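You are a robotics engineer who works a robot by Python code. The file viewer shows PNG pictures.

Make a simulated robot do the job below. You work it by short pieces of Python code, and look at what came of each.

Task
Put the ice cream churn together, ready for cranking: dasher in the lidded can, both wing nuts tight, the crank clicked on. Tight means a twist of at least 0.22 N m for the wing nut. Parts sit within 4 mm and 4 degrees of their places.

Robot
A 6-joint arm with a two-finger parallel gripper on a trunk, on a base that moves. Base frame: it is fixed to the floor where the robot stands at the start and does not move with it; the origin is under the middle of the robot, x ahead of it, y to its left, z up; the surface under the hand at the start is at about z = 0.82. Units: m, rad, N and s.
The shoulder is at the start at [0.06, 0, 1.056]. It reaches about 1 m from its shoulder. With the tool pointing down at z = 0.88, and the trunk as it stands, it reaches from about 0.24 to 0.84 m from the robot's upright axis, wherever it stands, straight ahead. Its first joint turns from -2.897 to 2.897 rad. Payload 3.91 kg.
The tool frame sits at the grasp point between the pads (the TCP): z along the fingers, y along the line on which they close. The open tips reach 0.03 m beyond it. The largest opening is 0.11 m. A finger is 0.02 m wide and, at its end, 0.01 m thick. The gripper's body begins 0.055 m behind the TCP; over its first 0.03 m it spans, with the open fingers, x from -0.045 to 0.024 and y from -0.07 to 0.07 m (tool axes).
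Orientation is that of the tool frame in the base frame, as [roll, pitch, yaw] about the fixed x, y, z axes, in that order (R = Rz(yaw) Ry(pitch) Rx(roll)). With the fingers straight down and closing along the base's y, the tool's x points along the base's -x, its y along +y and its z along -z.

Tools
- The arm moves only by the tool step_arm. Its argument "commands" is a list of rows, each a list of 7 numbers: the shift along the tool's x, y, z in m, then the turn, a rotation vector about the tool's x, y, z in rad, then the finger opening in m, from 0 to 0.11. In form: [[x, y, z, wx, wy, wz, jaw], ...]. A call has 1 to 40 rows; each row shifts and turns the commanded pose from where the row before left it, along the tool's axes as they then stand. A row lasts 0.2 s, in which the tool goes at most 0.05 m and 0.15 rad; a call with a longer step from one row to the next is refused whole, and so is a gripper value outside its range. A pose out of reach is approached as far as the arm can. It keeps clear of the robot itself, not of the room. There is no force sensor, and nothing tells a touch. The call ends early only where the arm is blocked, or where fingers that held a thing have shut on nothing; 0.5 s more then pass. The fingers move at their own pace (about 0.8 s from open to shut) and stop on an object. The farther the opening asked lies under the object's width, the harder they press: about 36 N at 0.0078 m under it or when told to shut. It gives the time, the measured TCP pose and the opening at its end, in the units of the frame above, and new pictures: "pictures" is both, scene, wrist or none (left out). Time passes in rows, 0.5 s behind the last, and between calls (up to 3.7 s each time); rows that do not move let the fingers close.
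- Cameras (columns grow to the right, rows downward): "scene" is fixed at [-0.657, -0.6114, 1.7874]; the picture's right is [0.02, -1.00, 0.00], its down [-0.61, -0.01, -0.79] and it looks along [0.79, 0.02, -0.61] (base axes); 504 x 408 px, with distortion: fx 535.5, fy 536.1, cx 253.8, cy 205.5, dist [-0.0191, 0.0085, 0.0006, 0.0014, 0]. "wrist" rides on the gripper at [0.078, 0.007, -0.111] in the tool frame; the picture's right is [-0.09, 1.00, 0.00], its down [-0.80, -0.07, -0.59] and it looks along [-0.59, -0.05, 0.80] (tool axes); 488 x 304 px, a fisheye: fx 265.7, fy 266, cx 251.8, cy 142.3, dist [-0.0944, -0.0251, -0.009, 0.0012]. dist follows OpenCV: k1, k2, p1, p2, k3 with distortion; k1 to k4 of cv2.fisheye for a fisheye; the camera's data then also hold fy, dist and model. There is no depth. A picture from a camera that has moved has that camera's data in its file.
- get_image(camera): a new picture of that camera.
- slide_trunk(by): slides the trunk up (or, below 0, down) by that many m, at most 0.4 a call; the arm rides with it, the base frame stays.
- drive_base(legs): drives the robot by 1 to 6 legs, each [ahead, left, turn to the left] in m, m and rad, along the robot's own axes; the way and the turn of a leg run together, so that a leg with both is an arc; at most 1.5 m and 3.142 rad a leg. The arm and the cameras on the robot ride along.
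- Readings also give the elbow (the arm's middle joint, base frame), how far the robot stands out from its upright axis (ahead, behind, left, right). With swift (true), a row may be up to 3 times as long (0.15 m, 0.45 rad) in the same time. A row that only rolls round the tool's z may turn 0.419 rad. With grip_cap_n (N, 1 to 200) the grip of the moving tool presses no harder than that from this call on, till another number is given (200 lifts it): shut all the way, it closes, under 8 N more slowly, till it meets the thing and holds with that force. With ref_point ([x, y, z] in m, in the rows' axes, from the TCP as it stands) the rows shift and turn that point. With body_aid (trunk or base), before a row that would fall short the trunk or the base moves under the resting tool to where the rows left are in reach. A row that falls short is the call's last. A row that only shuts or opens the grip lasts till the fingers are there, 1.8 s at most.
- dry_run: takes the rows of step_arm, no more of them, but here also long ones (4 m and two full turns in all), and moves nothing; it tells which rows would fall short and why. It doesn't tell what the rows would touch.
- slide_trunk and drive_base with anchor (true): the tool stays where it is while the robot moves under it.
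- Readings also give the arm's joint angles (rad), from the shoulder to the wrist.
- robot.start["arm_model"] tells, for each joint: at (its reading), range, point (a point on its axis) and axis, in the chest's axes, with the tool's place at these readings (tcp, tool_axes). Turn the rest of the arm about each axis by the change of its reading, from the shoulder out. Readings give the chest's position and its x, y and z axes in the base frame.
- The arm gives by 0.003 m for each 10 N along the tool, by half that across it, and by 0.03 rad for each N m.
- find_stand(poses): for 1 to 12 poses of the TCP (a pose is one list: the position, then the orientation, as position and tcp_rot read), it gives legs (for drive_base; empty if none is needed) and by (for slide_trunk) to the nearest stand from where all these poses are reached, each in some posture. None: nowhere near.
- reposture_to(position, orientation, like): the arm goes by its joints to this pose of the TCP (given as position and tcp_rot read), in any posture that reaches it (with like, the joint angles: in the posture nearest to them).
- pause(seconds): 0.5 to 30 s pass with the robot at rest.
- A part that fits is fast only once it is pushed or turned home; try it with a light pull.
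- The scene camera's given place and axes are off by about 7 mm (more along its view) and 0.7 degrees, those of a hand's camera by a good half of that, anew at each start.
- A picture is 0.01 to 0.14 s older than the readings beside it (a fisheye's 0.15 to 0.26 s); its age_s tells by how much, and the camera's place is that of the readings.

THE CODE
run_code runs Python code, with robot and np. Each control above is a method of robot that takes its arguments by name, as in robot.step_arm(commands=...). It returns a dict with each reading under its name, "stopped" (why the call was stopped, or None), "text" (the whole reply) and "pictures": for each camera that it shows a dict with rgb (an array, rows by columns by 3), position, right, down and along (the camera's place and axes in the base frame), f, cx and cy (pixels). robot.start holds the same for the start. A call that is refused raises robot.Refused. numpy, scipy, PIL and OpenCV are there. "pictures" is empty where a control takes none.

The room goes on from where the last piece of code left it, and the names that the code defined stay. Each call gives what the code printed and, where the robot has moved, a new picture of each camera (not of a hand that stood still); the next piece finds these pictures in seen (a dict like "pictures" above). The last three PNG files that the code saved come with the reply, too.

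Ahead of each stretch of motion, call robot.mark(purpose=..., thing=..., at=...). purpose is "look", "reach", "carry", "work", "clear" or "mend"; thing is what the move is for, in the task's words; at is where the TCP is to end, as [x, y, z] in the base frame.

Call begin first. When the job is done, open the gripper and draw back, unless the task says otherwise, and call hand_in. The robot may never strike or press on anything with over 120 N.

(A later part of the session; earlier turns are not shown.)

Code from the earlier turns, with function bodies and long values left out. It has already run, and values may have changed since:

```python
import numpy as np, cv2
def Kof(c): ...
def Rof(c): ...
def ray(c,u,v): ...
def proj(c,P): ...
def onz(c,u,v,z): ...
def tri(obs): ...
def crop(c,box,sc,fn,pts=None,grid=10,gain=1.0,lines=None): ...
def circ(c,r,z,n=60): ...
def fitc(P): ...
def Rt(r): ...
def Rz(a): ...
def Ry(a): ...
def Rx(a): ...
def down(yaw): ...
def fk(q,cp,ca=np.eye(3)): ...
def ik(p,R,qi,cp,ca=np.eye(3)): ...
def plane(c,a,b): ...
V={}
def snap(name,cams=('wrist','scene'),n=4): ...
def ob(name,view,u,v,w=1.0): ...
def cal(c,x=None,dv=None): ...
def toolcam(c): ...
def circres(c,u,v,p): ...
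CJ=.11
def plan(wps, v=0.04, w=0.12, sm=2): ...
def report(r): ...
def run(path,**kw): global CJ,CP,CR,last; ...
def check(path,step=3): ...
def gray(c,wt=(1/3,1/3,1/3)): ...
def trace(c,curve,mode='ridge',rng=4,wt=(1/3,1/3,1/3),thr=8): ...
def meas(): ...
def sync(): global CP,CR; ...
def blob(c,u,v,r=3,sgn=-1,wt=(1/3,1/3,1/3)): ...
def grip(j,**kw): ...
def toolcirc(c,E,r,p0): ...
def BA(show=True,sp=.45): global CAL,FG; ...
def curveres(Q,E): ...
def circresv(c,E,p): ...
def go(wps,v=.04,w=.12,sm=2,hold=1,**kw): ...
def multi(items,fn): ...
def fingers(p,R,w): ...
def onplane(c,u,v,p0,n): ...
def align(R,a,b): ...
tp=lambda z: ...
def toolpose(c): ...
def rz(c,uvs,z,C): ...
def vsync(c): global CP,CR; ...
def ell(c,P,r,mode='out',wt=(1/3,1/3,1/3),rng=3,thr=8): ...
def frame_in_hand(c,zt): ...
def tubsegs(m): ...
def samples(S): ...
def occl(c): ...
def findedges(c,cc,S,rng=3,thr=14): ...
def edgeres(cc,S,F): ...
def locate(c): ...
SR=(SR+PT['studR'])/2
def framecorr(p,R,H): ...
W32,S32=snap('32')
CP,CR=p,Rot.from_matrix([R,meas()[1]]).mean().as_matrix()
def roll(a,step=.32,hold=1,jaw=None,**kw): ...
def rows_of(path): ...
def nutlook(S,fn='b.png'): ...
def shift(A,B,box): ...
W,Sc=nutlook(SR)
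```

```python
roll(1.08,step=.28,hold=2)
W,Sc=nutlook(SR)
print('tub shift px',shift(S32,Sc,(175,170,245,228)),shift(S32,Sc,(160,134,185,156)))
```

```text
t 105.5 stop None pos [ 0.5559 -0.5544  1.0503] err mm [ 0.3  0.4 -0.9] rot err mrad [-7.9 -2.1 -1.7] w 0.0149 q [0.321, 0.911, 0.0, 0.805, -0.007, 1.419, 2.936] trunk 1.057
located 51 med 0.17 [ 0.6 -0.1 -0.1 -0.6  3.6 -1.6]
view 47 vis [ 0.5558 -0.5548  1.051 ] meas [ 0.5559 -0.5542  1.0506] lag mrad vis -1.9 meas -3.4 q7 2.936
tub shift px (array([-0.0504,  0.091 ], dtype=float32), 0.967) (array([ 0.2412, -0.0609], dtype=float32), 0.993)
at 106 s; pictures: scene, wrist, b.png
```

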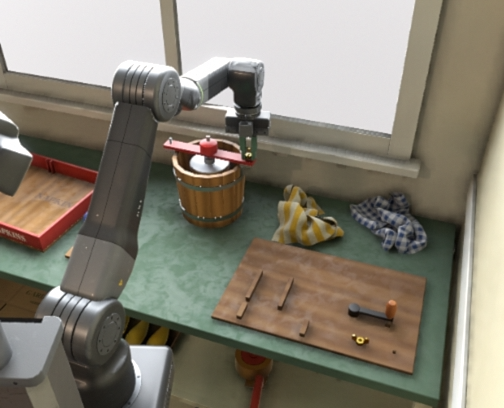

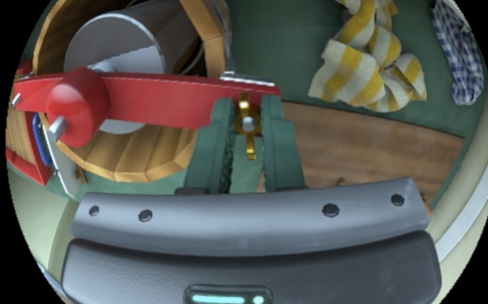

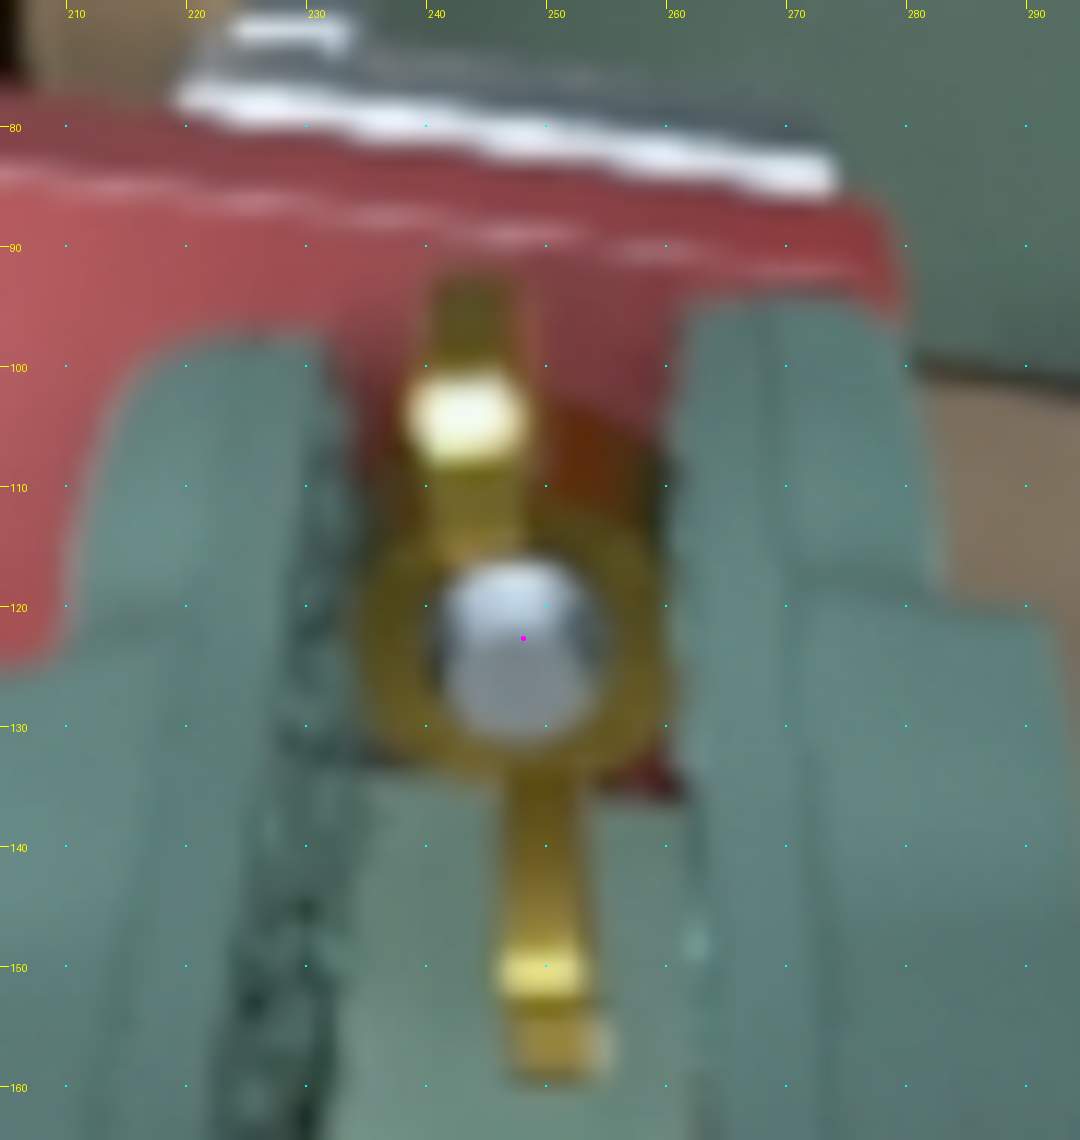

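```python
run([(CP+[0,0,.0025],CR,.004)]*2)
W,Sc=nutlook(SR,None)
multi([(V[k],(228,75,268,165),10,dict(grid=10,gain=1.4)) for k in('W39','W43','W47','W48')],'a.png')
```

```text
t 106.0 stop None pos [ 0.5557 -0.5544  1.0504] err mm [ 0.1  0.4 -3.3] rot err mrad [-5.7 -0.4 -4.7] w 0.0149 q [0.323, 0.911, 0.0, 0.805, -0.005, 1.419, 2.936] trunk 1.0569
located 51 med 0.23 [ 1.1 -0.5 -0.2  1.4  0.9  1.8]
view 48 vis [ 0.5562 -0.5551  1.0507] meas [ 0.5558 -0.5541  1.0507] lag mrad vis -6.4 meas -5.1 q7 2.936
at 106 s; pictures: scene, wrist, a.png
```

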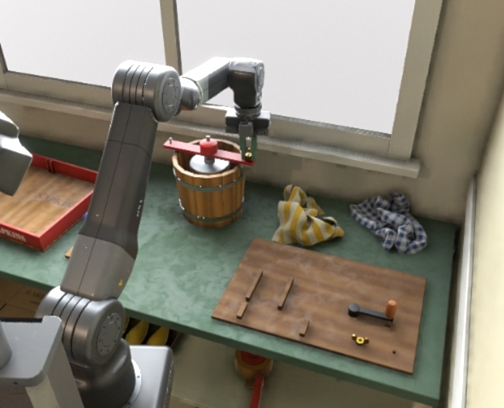

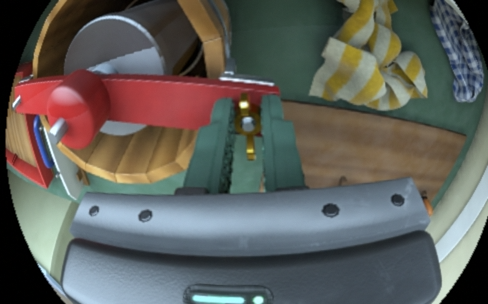

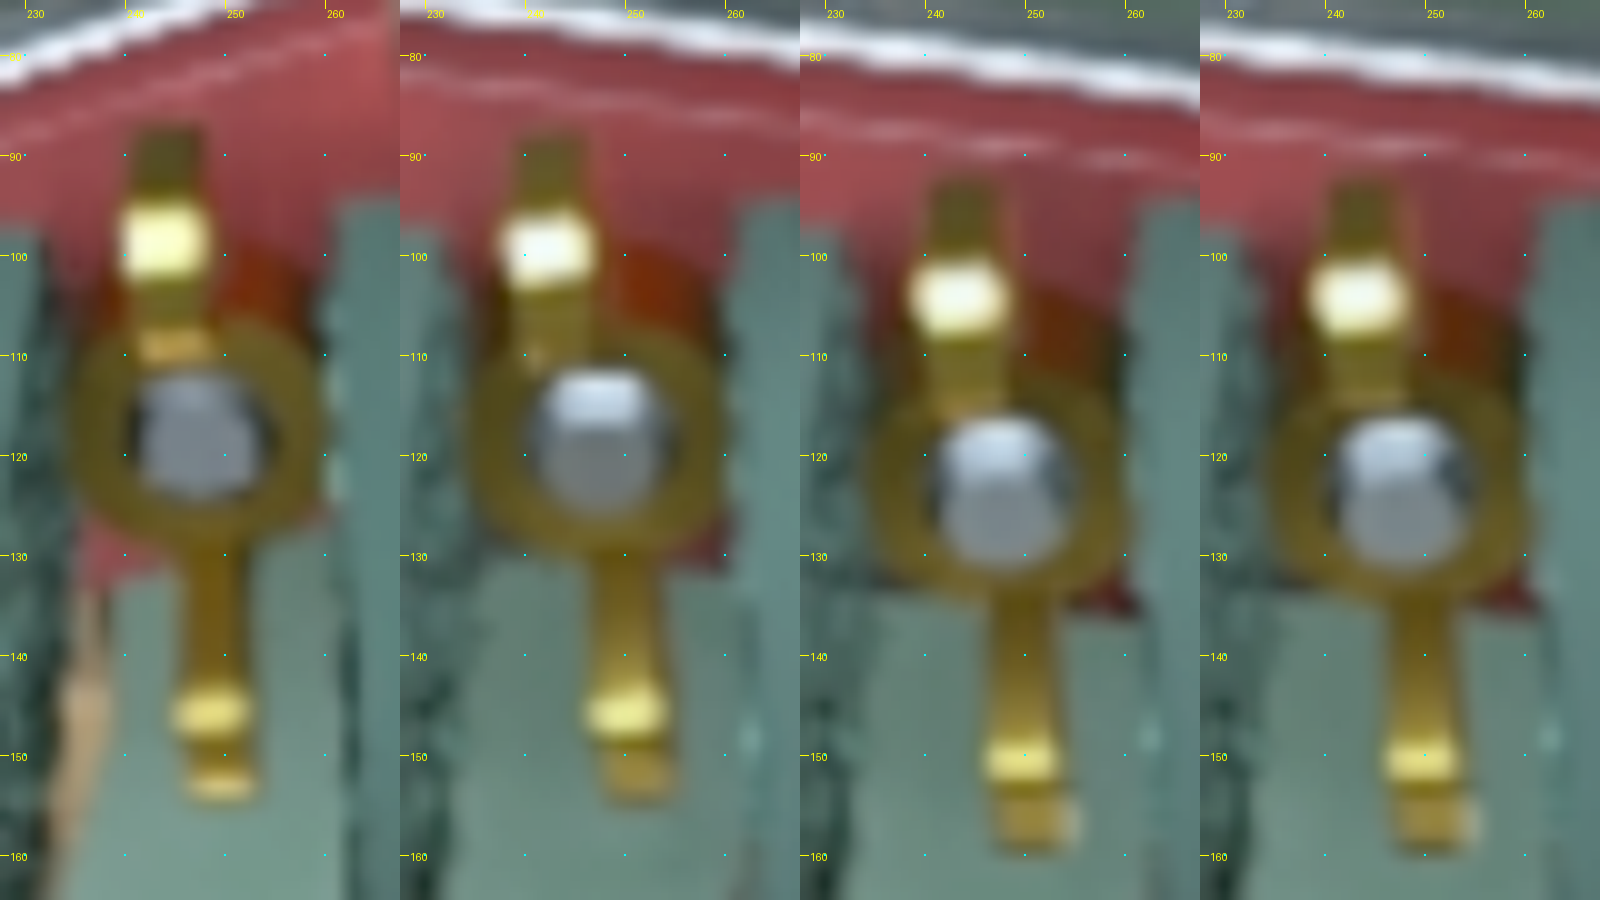

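```python
def regrip(back,P=None,fwd=0.,step=.3):
    P=CP if P is None else P;Rb=CR@Rz(-back);n=int(np.ceil(back/.41))
    path=([(P,CR,CJ)] if np.linalg.norm(P-CP)>1e-6 else [])+[(P,CR,.05)]+[(P,CR@Rz(-back*(i+1)/n),.05) for i in range(n)]+[(P,Rb,.05),(P,Rb,.004)]
    if fwd:
        m=int(np.ceil(fwd/step));path+=[(P,Rb@Rz(fwd*(i+1)/m),.004) for i in range(m)];path+=[path[-1]]*2
    return run(path)
regrip(np.pi+.03,np.array([CP[0],CP[1]-.0007,1.0522]),fwd=.9)
W,Sc=nutlook(SR)
```

```text
t 111.8 stop None pos [ 0.5548 -0.5558  1.0537] err mm [-0.8 -0.3  1.5] rot err mrad [ 1.4 -2.2  1.7] w 0.015 q [0.325, 0.913, 0.0, 0.798, 0.0, 1.428, 0.654] trunk 1.0559
located 47 med 0.17 [-0.3 -0.7 -0.4  0.5  0.2 -0.7]
view 49 vis [ 0.5545 -0.5549  1.0518] meas [ 0.5549 -0.5556  1.0528] lag mrad vis 2.7 meas 2.0 q7 0.654
at 112 s; pictures: scene, wrist, b.png
```

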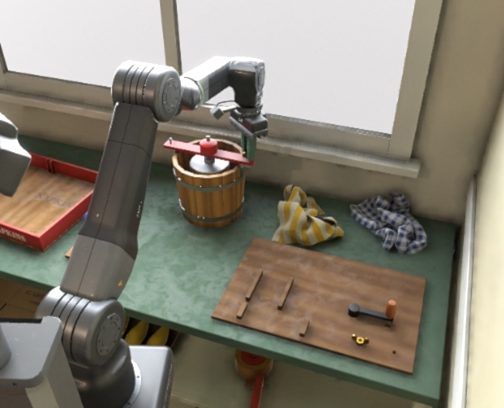

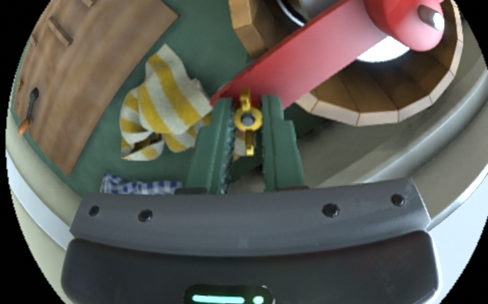

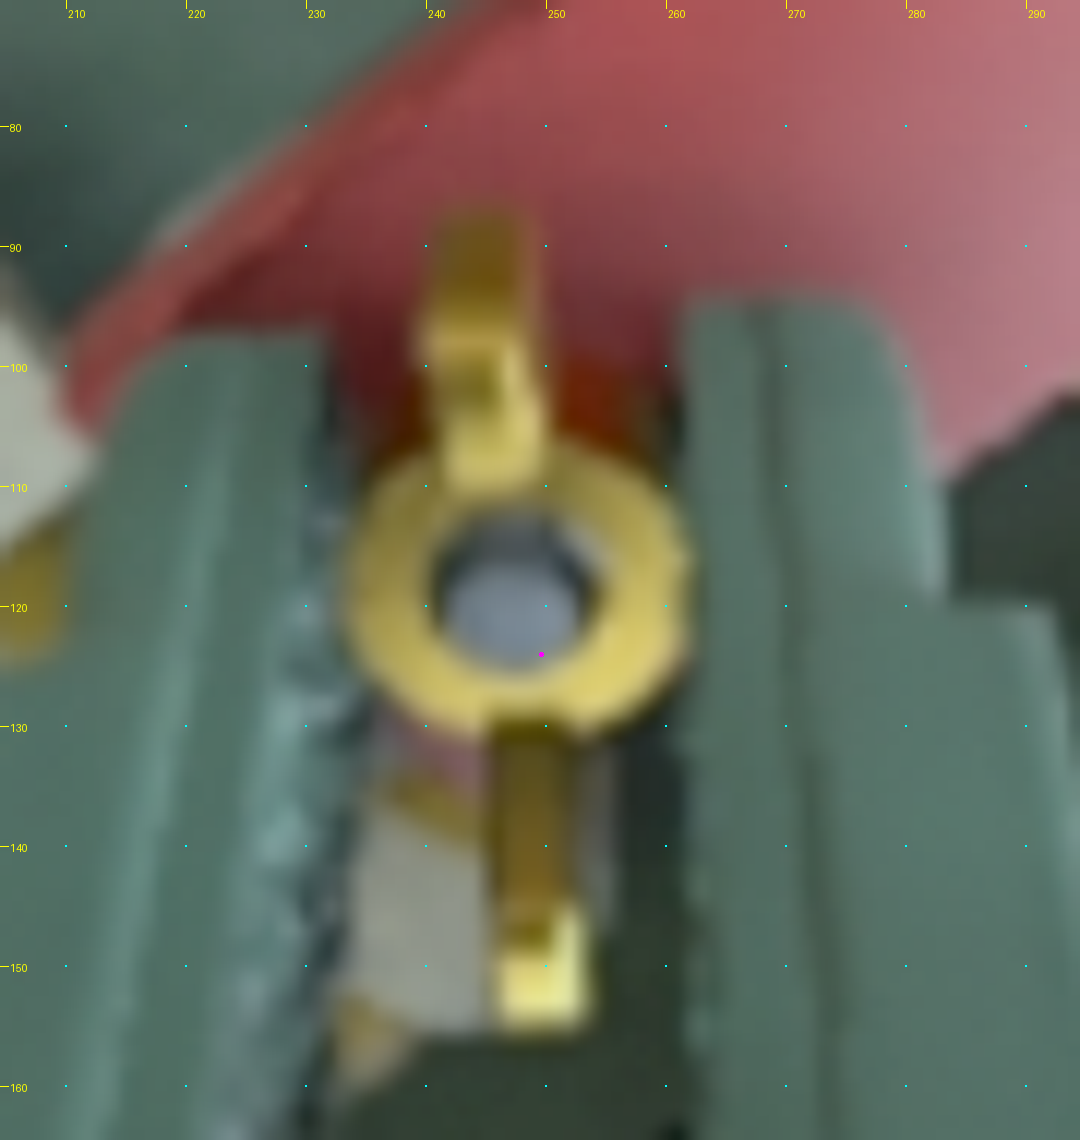

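```python
roll(1.15,hold=2)
W,Sc=nutlook(SR)
```

```text
t 113.1 stop None pos [ 0.5549 -0.5558  1.0523] err mm [-0.7 -0.3  0.1] rot err mrad [-3.1 -1.1 -3.3] w 0.015 q [0.325, 0.911, 0.0, 0.801, -0.002, 1.426, 1.808] trunk 1.056
located 37 med 0.25 [-2.  -0.9  0.7  0.3 -0.1 -0.9]
view 50 vis [ 0.5533 -0.5544  1.0524] meas [ 0.5548 -0.5559  1.053 ] lag mrad vis -1.5 meas -2.3 q7 1.808
at 113 s; pictures: scene, wrist, b.png
```

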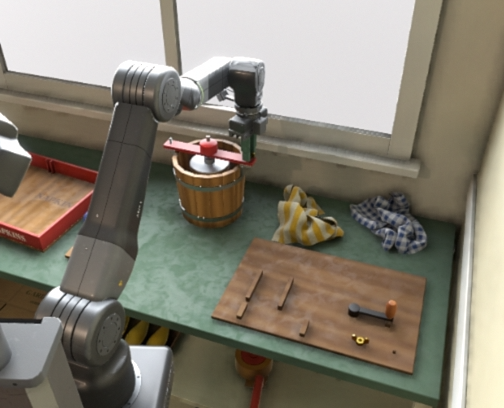

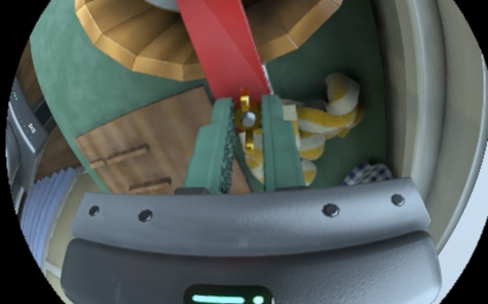

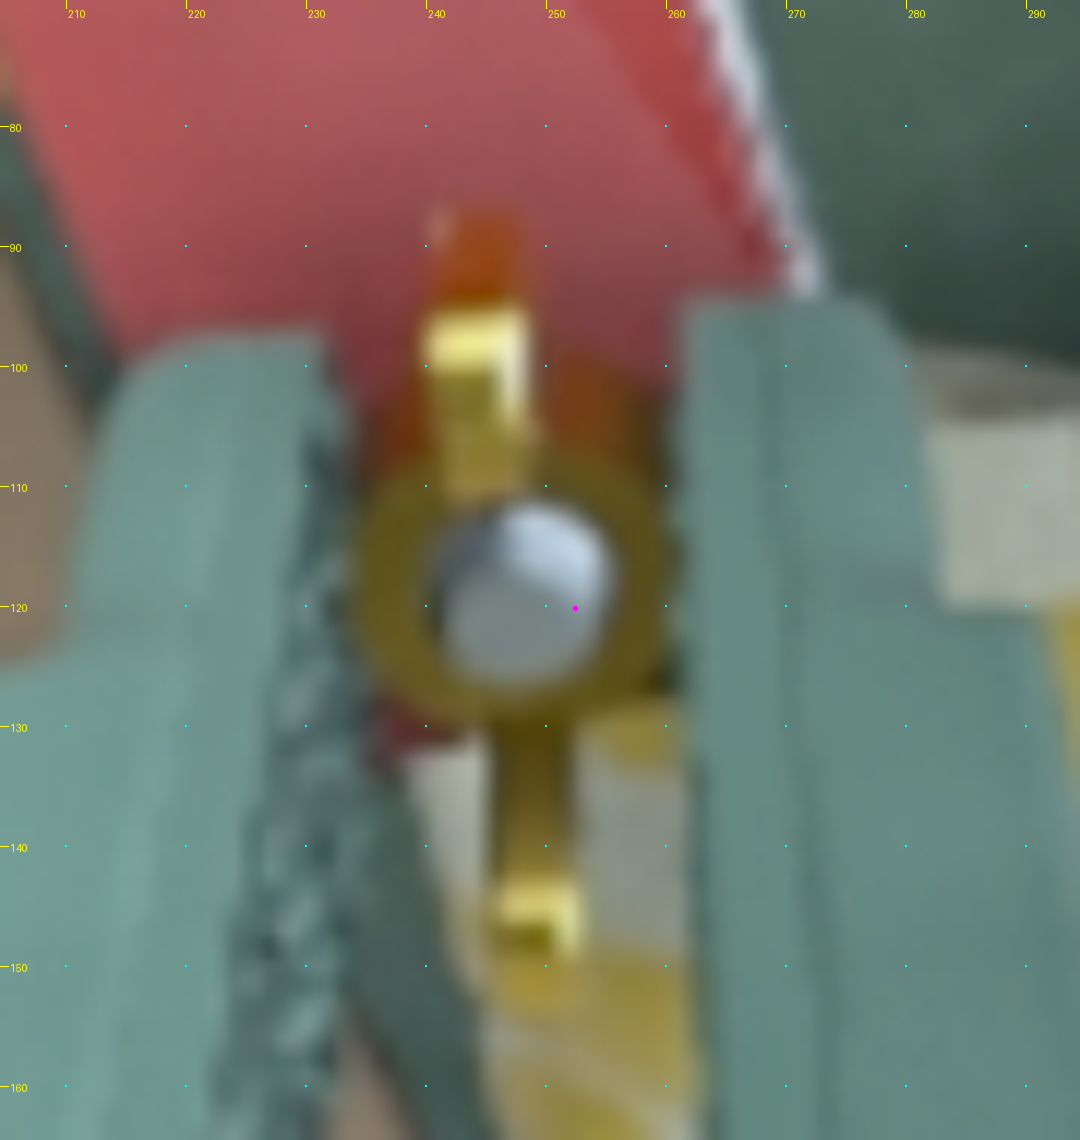

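```python
roll(1.13,step=.29,hold=2)
W,Sc=nutlook(SR)
print('tub shift px',shift(S32,Sc,(175,170,245,228)),shift(S32,Sc,(160,134,185,156)))
```

```text
t 114.4 stop None pos [ 0.5553 -0.5555  1.0521] err mm [-0.3  0.  -0.1] rot err mrad [ 0.   5.  -3.3] w 0.015 q [0.325, 0.918, 0.0, 0.791, -0.002, 1.438, 2.941] trunk 1.0559
located 54 med 0.19 [ 0.3  1.5  0.7 -1.3  3.4 -0.7]
view 51 vis [ 0.5536 -0.5546  1.0525] meas [ 0.5554 -0.555   1.0521] lag mrad vis -2.1 meas -4.1 q7 2.941
tub shift px (array([0.025 , 0.0469], dtype=float32), 0.957) (array([ 0.3201, -0.0189], dtype=float32), 0.985)
at 114 s; pictures: scene, wrist, b.png
```

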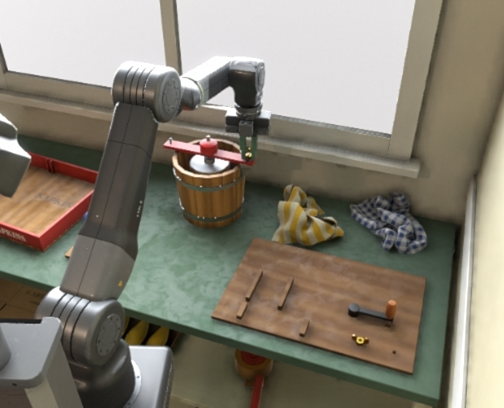

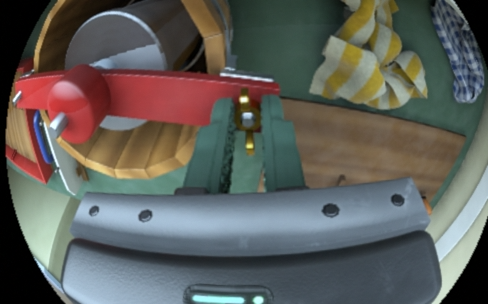

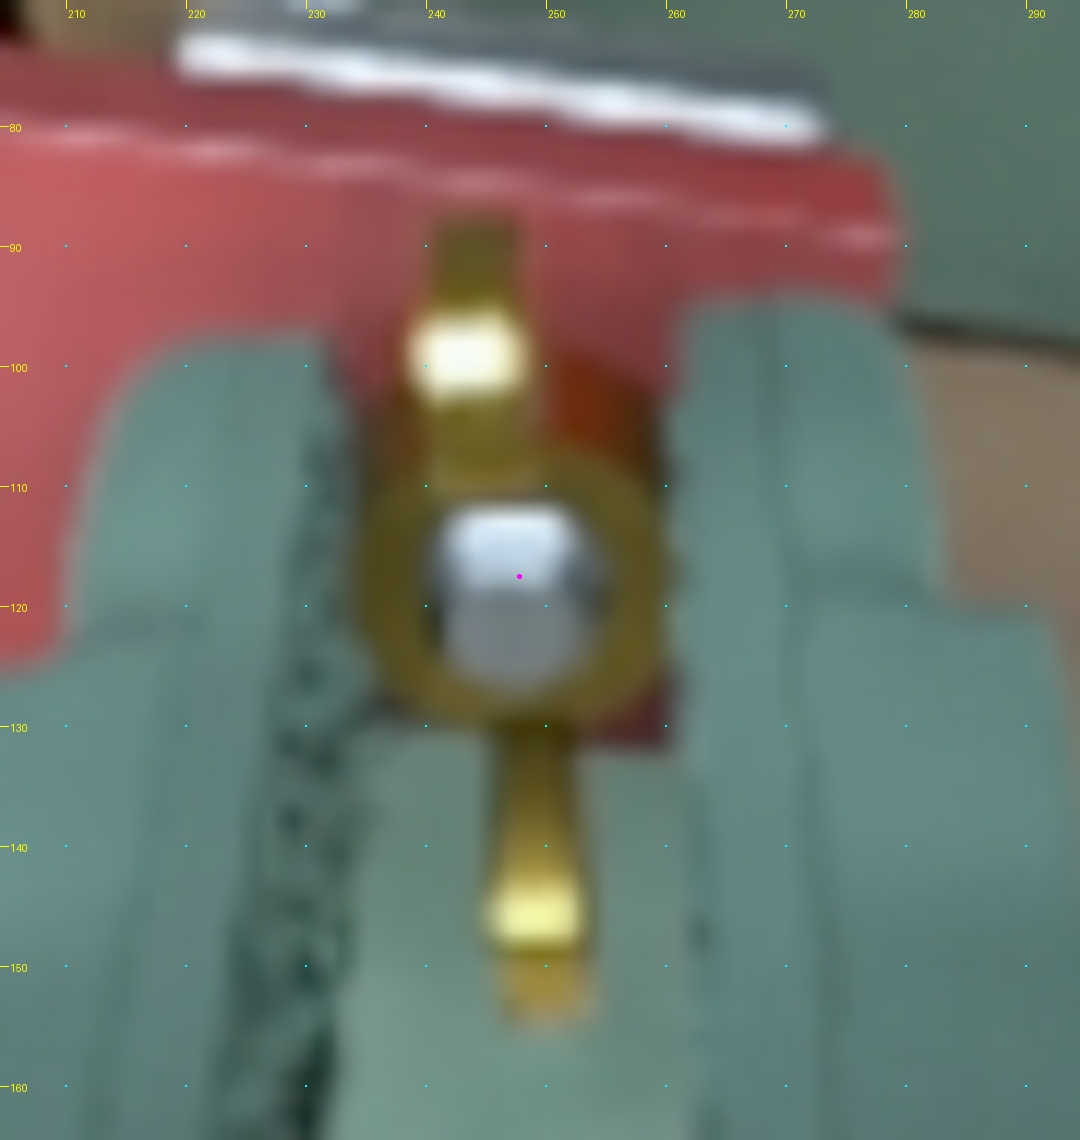

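```python
regrip(np.pi+.02,fwd=.8)
W,Sc=nutlook(SR)
```

```text
t 120.4 stop None pos [ 0.5551 -0.5559  1.0517] err mm [-0.5 -0.4 -0.5] rot err mrad [-0.4 -1.1 -0.9] w 0.0149 q [0.325, 0.915, 0.0, 0.796, 0.0, 1.429, 0.578] trunk 1.056
located 53 med 0.15 [ 0.1 -1.7 -0.1  0.4  0.4 -0.6]
view 52 vis [ 0.5532 -0.554   1.0512] meas [ 0.5545 -0.5557  1.052 ] lag mrad vis -2.3 meas -2.4 q7 0.578
at 120 s; pictures: scene, wrist, b.png
```

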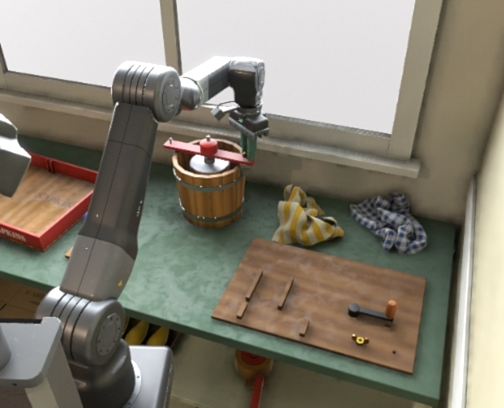

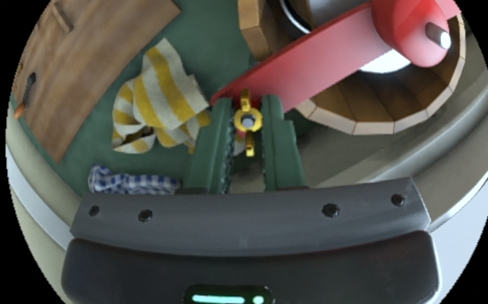

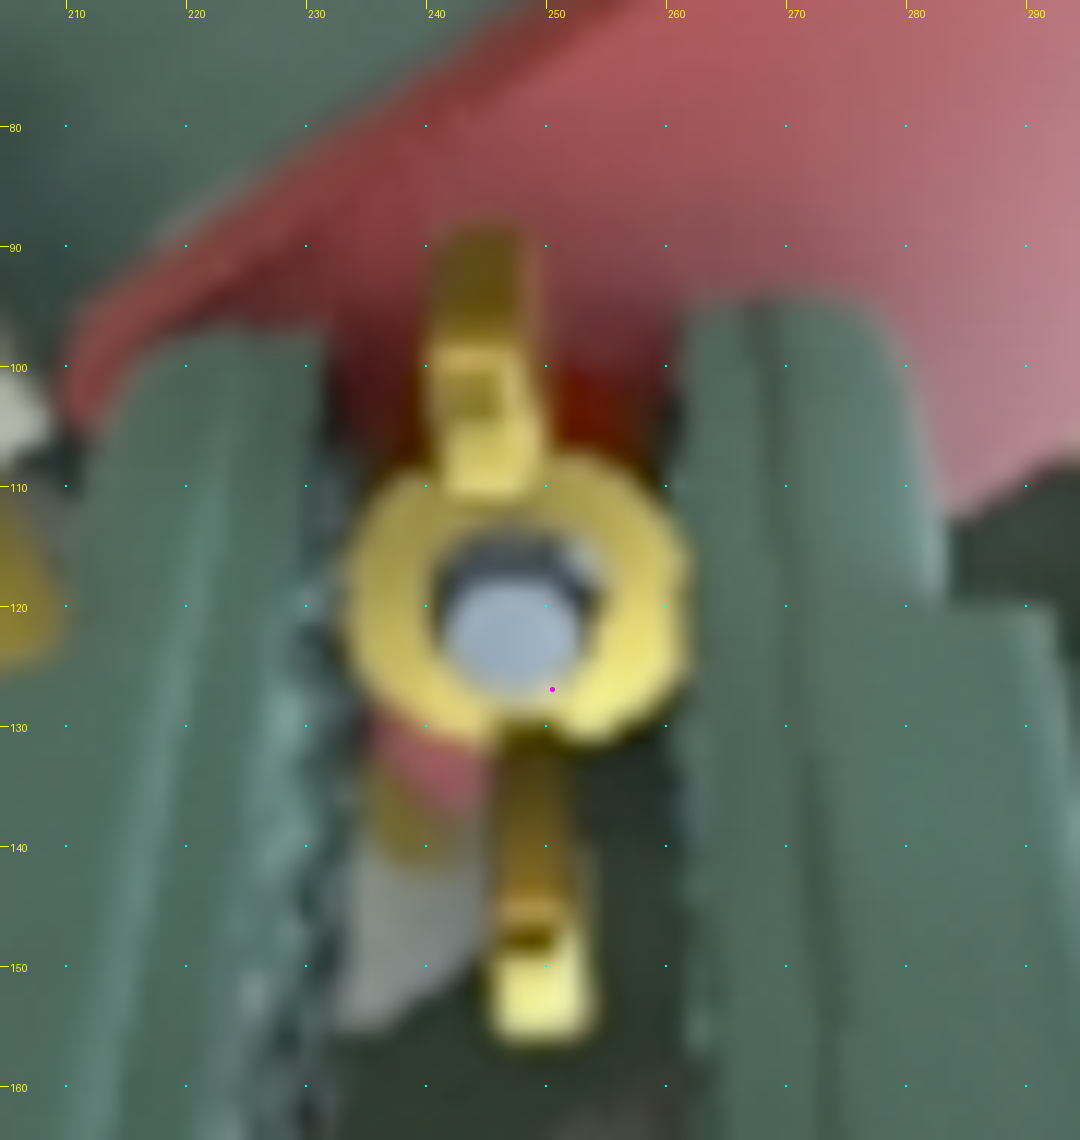

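```python
roll(.8,step=.27,hold=2)
W,Sc=nutlook(SR)
print('tub shift px',shift(S32,Sc,(175,170,245,228)),shift(S32,Sc,(160,134,185,156)))
```

```text
t 121.5 stop None pos [ 0.5553 -0.5559  1.0515] err mm [-0.3 -0.4 -0.7] rot err mrad [-0.1 -0.6 -1.9] w 0.0149 q [0.325, 0.913, 0.0, 0.796, 0.0, 1.429, 1.375] trunk 1.0559
located 32 med 0.22 [-1.2 -0.7 -0.6  0.5 -0.2 -0.9]
view 53 vis [ 0.5538 -0.554   1.0517] meas [ 0.5551 -0.5556  1.0516] lag mrad vis 0.3 meas -0.8 q7 1.375
tub shift px (array([0.0248, 0.0639], dtype=float32), 0.958) (array([ 0.3276, -0.0168], dtype=float32), 0.985)
at 122 s; pictures: scene, wrist, b.png
```

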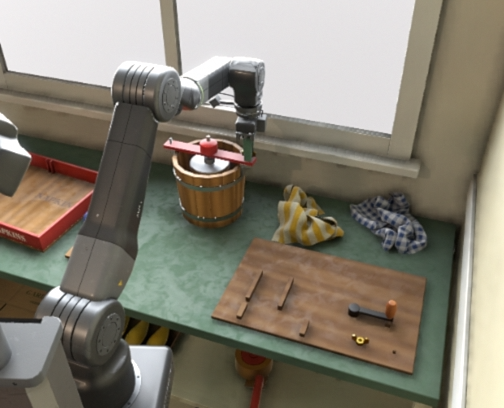

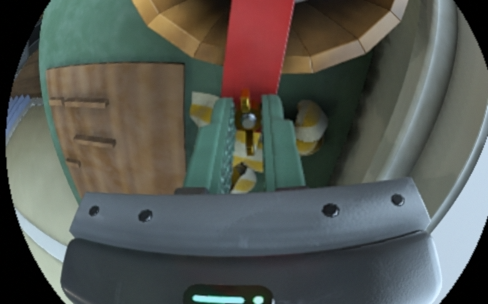

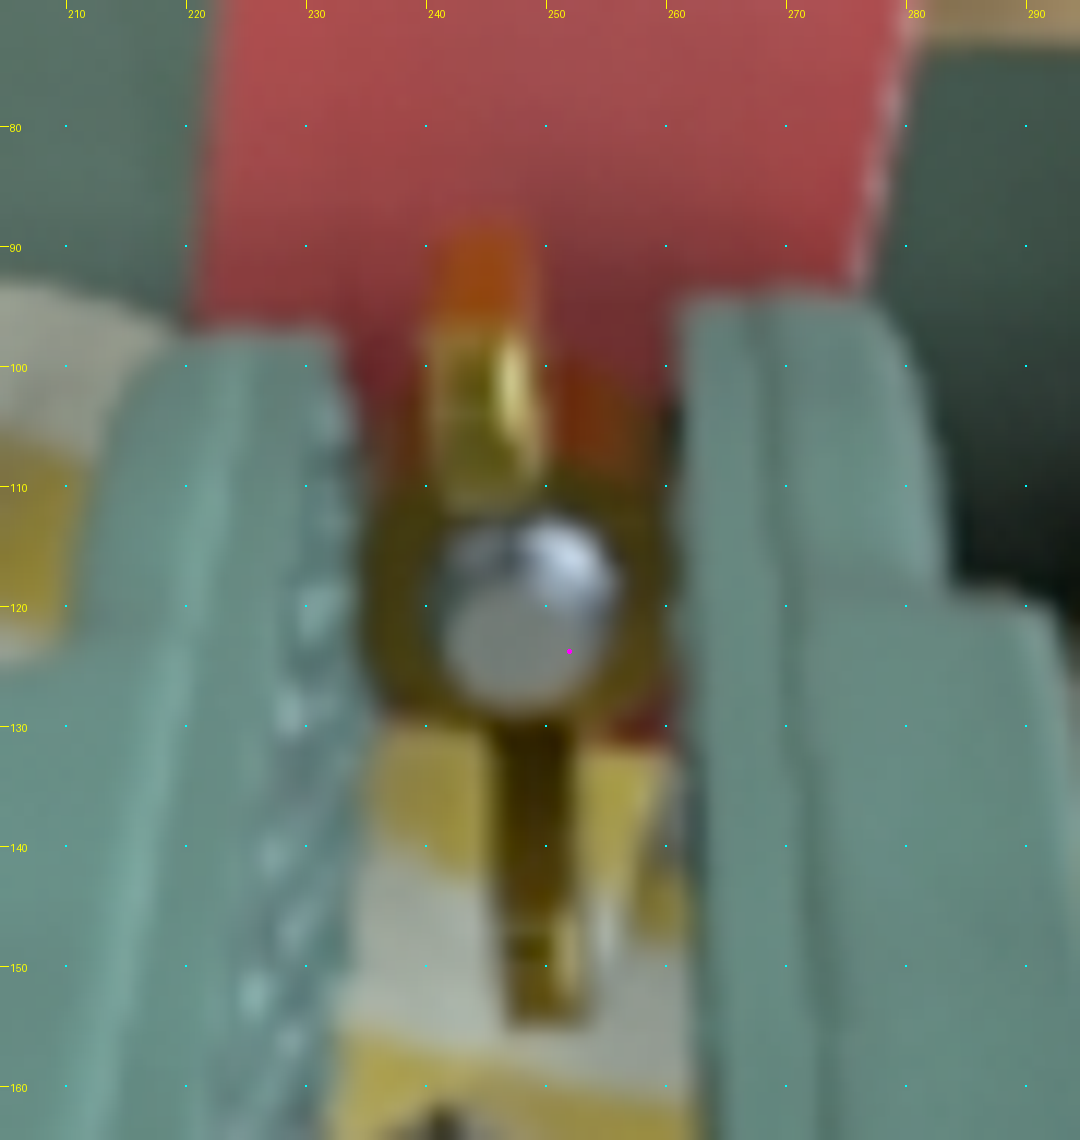

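```python
roll(.8,step=.27,hold=2)
W,Sc=nutlook(SR)
print('tub shift px',shift(S32,Sc,(175,170,245,228)),shift(S32,Sc,(160,134,185,156)))
```

```text
t 122.6 stop None pos [ 0.5554 -0.556   1.0513] err mm [-0.2 -0.5 -0.9] rot err mrad [-1.1  0.4 -2.9] w 0.0149 q [0.325, 0.915, 0.0, 0.796, 0.0, 1.429, 2.178] trunk 1.0559
located 45 med 0.19 [-0.6  0.   0.1 -0.2  0.  -0.6]
view 54 vis [ 0.5541 -0.5539  1.0524] meas [ 0.5549 -0.5552  1.0519] lag mrad vis -1.9 meas -2.8 q7 2.178
tub shift px (array([0.0187, 0.0494], dtype=float32), 0.958) (array([ 0.3211, -0.0199], dtype=float32), 0.985)
at 123 s; pictures: scene, wrist, b.png
```

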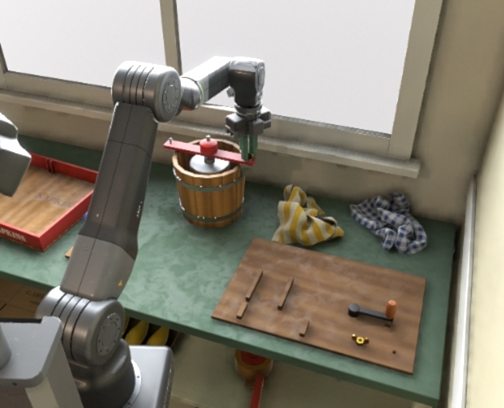

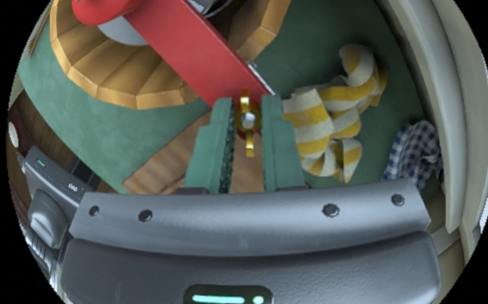

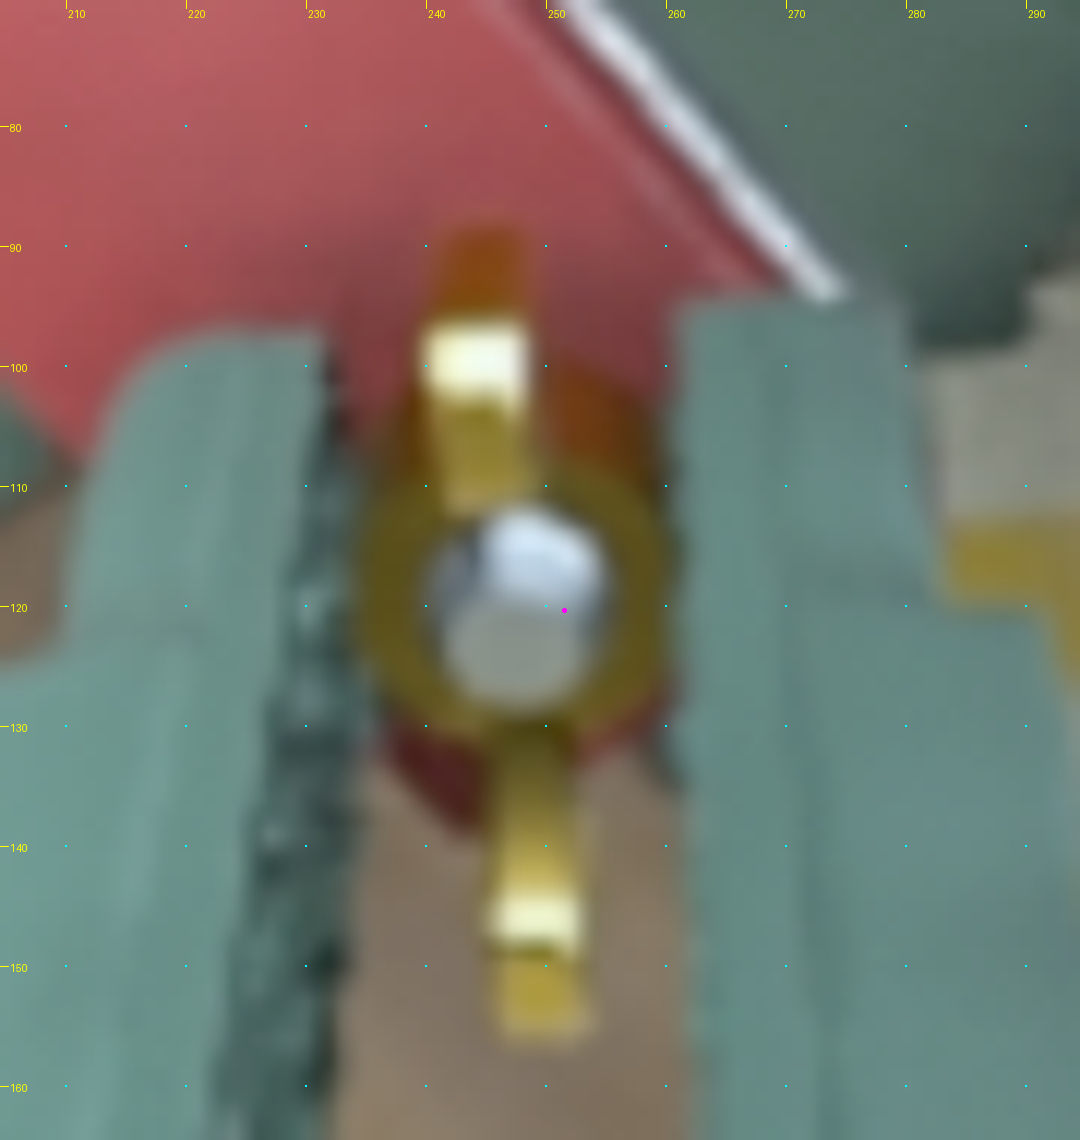

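```python
roll(.76,step=.27,hold=2)
W,Sc=nutlook(SR)
print('tub shift px',shift(S32,Sc,(175,170,245,228)),shift(S32,Sc,(160,134,185,156)))
```

```text
t 123.7 stop None pos [ 0.5555 -0.5561  1.0512] err mm [-0.1 -0.6 -1. ] rot err mrad [ 1.6 -0.2 -1.9] w 0.0149 q [0.325, 0.915, 0.0, 0.796, 0.0, 1.429, 2.937] trunk 1.0559
located 54 med 0.22 [-0.1 -0.   0.1 -0.8  1.9 -3.9]
view 55 vis [ 0.5547 -0.5548  1.0525] meas [ 0.5552 -0.5553  1.0518] lag mrad vis 1.4 meas -2.3 q7 2.937
tub shift px (array([0.019 , 0.0599], dtype=float32), 0.958) (array([ 0.3123, -0.0064], dtype=float32), 0.985)
at 124 s; pictures: scene, wrist, b.png
```

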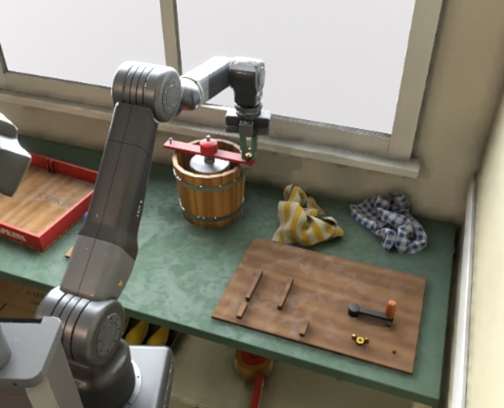

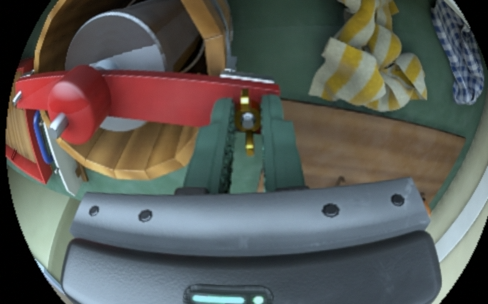

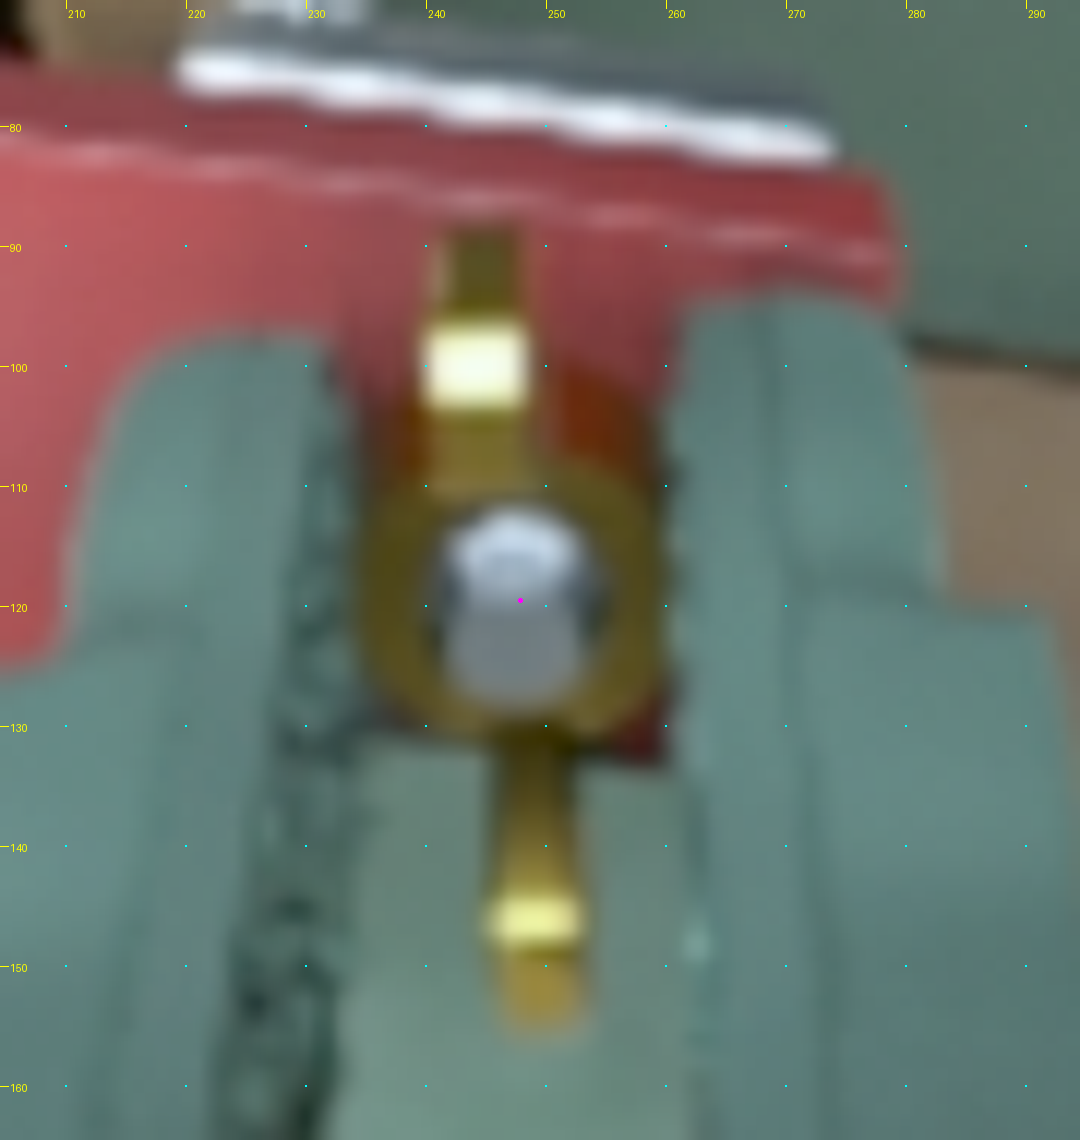

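```python
regrip(np.pi+.01,fwd=.8)
W,Sc=nutlook(SR)
```

```text
t 129.6 stop None pos [ 0.5552 -0.556   1.0513] err mm [-0.4 -0.5 -0.9] rot err mrad [-2.6  0.  -2.5] w 0.015 q [0.325, 0.913, 0.0, 0.799, -0.003, 1.426, 0.585] trunk 1.0559
located 52 med 0.13 [ 0.2 -1.  -0.3  0.5  0.6 -0.2]
view 56 vis [ 0.5543 -0.5544  1.0513] meas [ 0.5549 -0.5558  1.0515] lag mrad vis -1.0 meas -1.8 q7 0.585
at 130 s; pictures: scene, wrist, b.png
```

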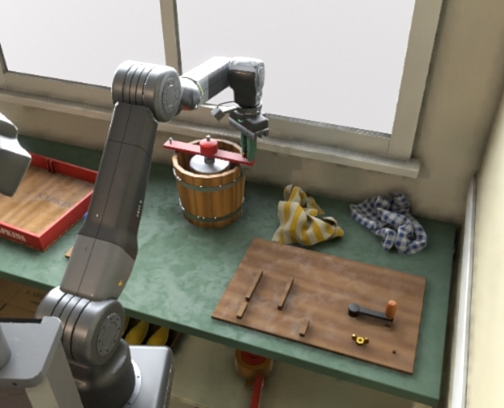

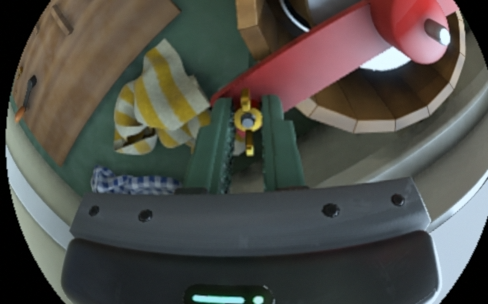

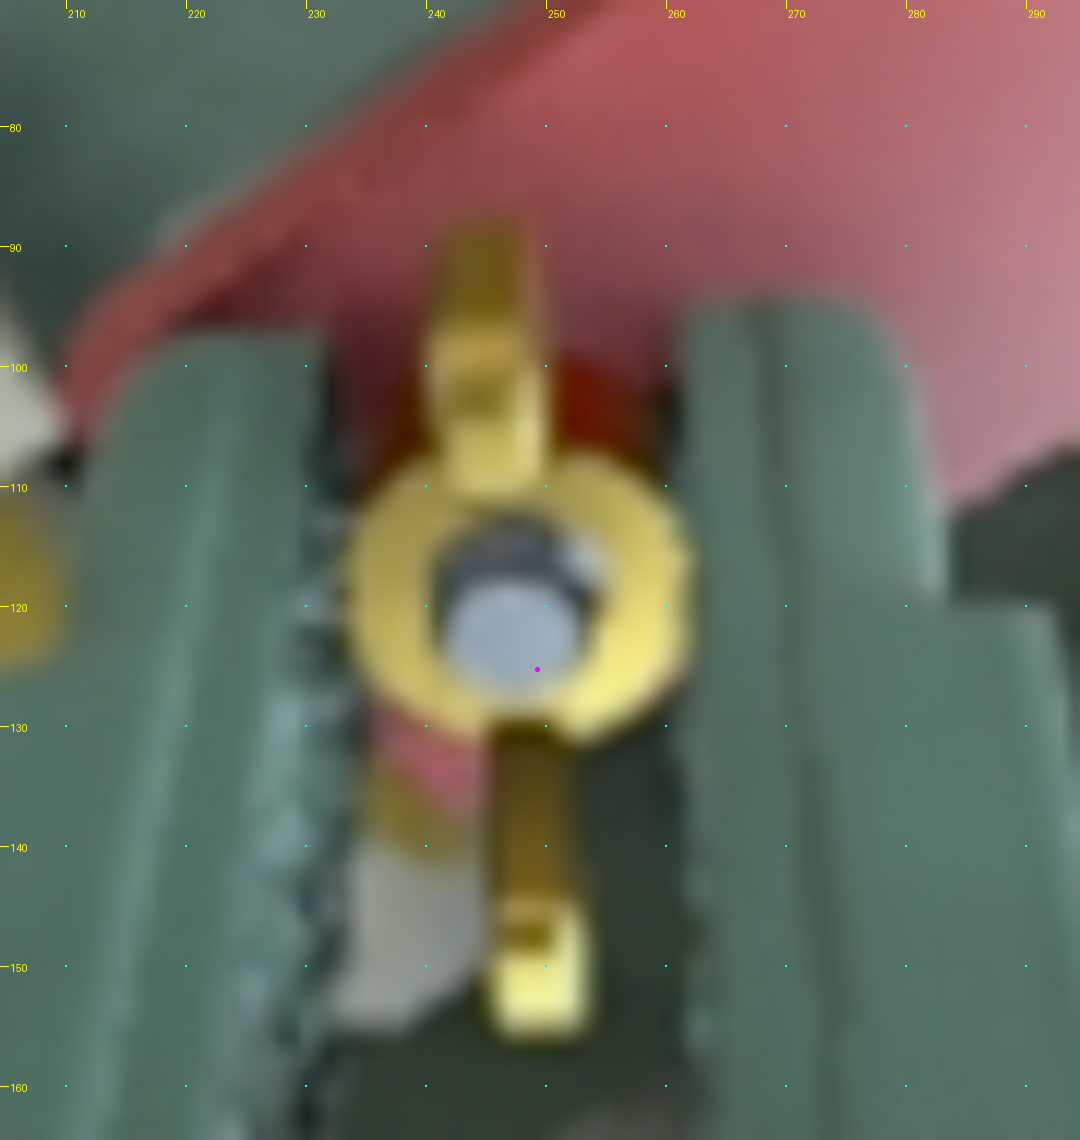

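```python
roll(.8,step=.27,hold=2)
W,Sc=nutlook(SR)
```

```text
t 130.7 stop None pos [ 0.554  -0.5554  1.0516] err mm [-1.6  0.1 -0.6] rot err mrad [-3.9  1.1  3.5] w 0.015 q [0.323, 0.913, 0.0, 0.799, -0.003, 1.426, 1.382] trunk 1.0559
located 33 med 0.19 [-1.5 -0.7 -0.2  0.4 -0.3 -1. ]
view 57 vis [ 0.5542 -0.5539  1.0518] meas [ 0.5548 -0.5551  1.0518] lag mrad vis 2.4 meas 3.0 q7 1.382
at 131 s; pictures: scene, wrist, b.png
```

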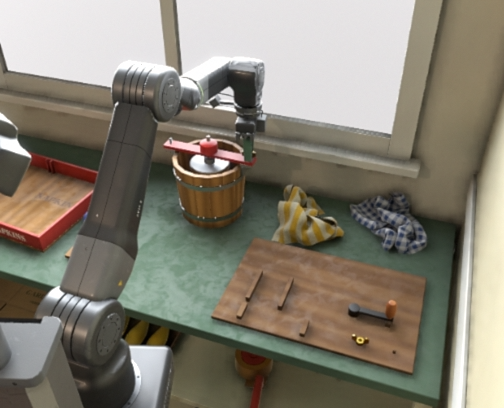

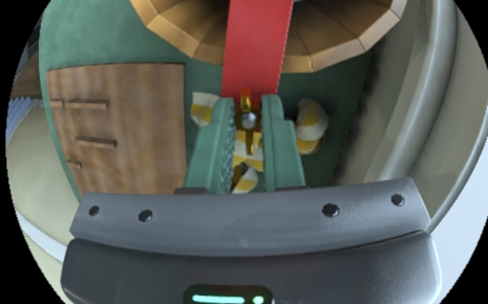

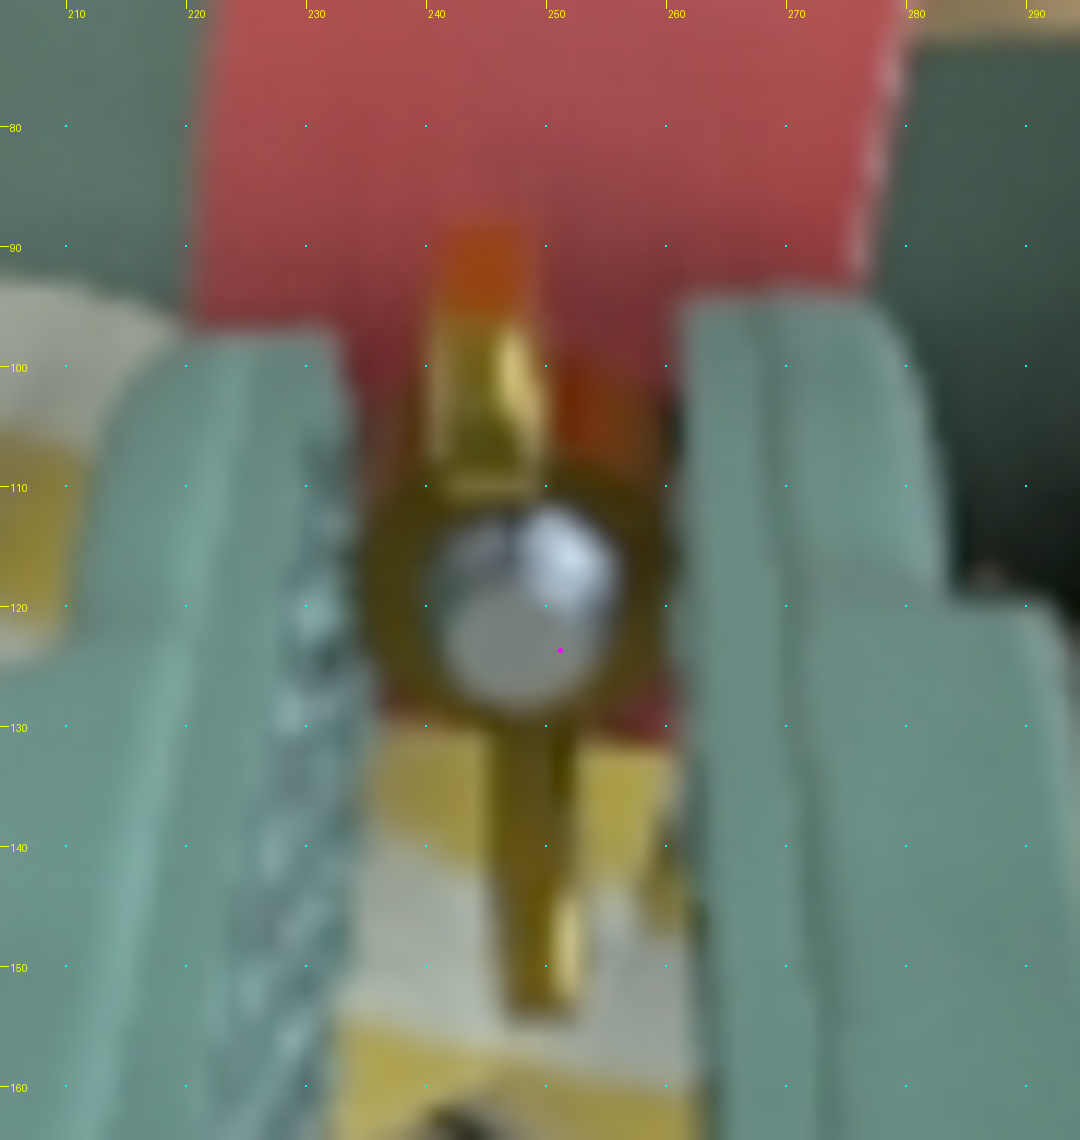

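```python
roll(.78,step=.27,hold=2)
W,Sc=nutlook(SR)
```

```text
t 131.8 stop None pos [ 0.554  -0.5555  1.0515] err mm [-1.6  0.  -0.7] rot err mrad [-3.6 -2.8 -2.5] w 0.015 q [0.325, 0.915, 0.0, 0.798, -0.002, 1.426, 2.166] trunk 1.056
located 44 med 0.18 [-0.7  0.2  0.6 -0.8  0.2 -0.6]
view 58 vis [ 0.5544 -0.5541  1.0521] meas [ 0.5547 -0.5549  1.0519] lag mrad vis -2.3 meas -2.6 q7 2.166
at 132 s; pictures: scene, wrist, b.png
```

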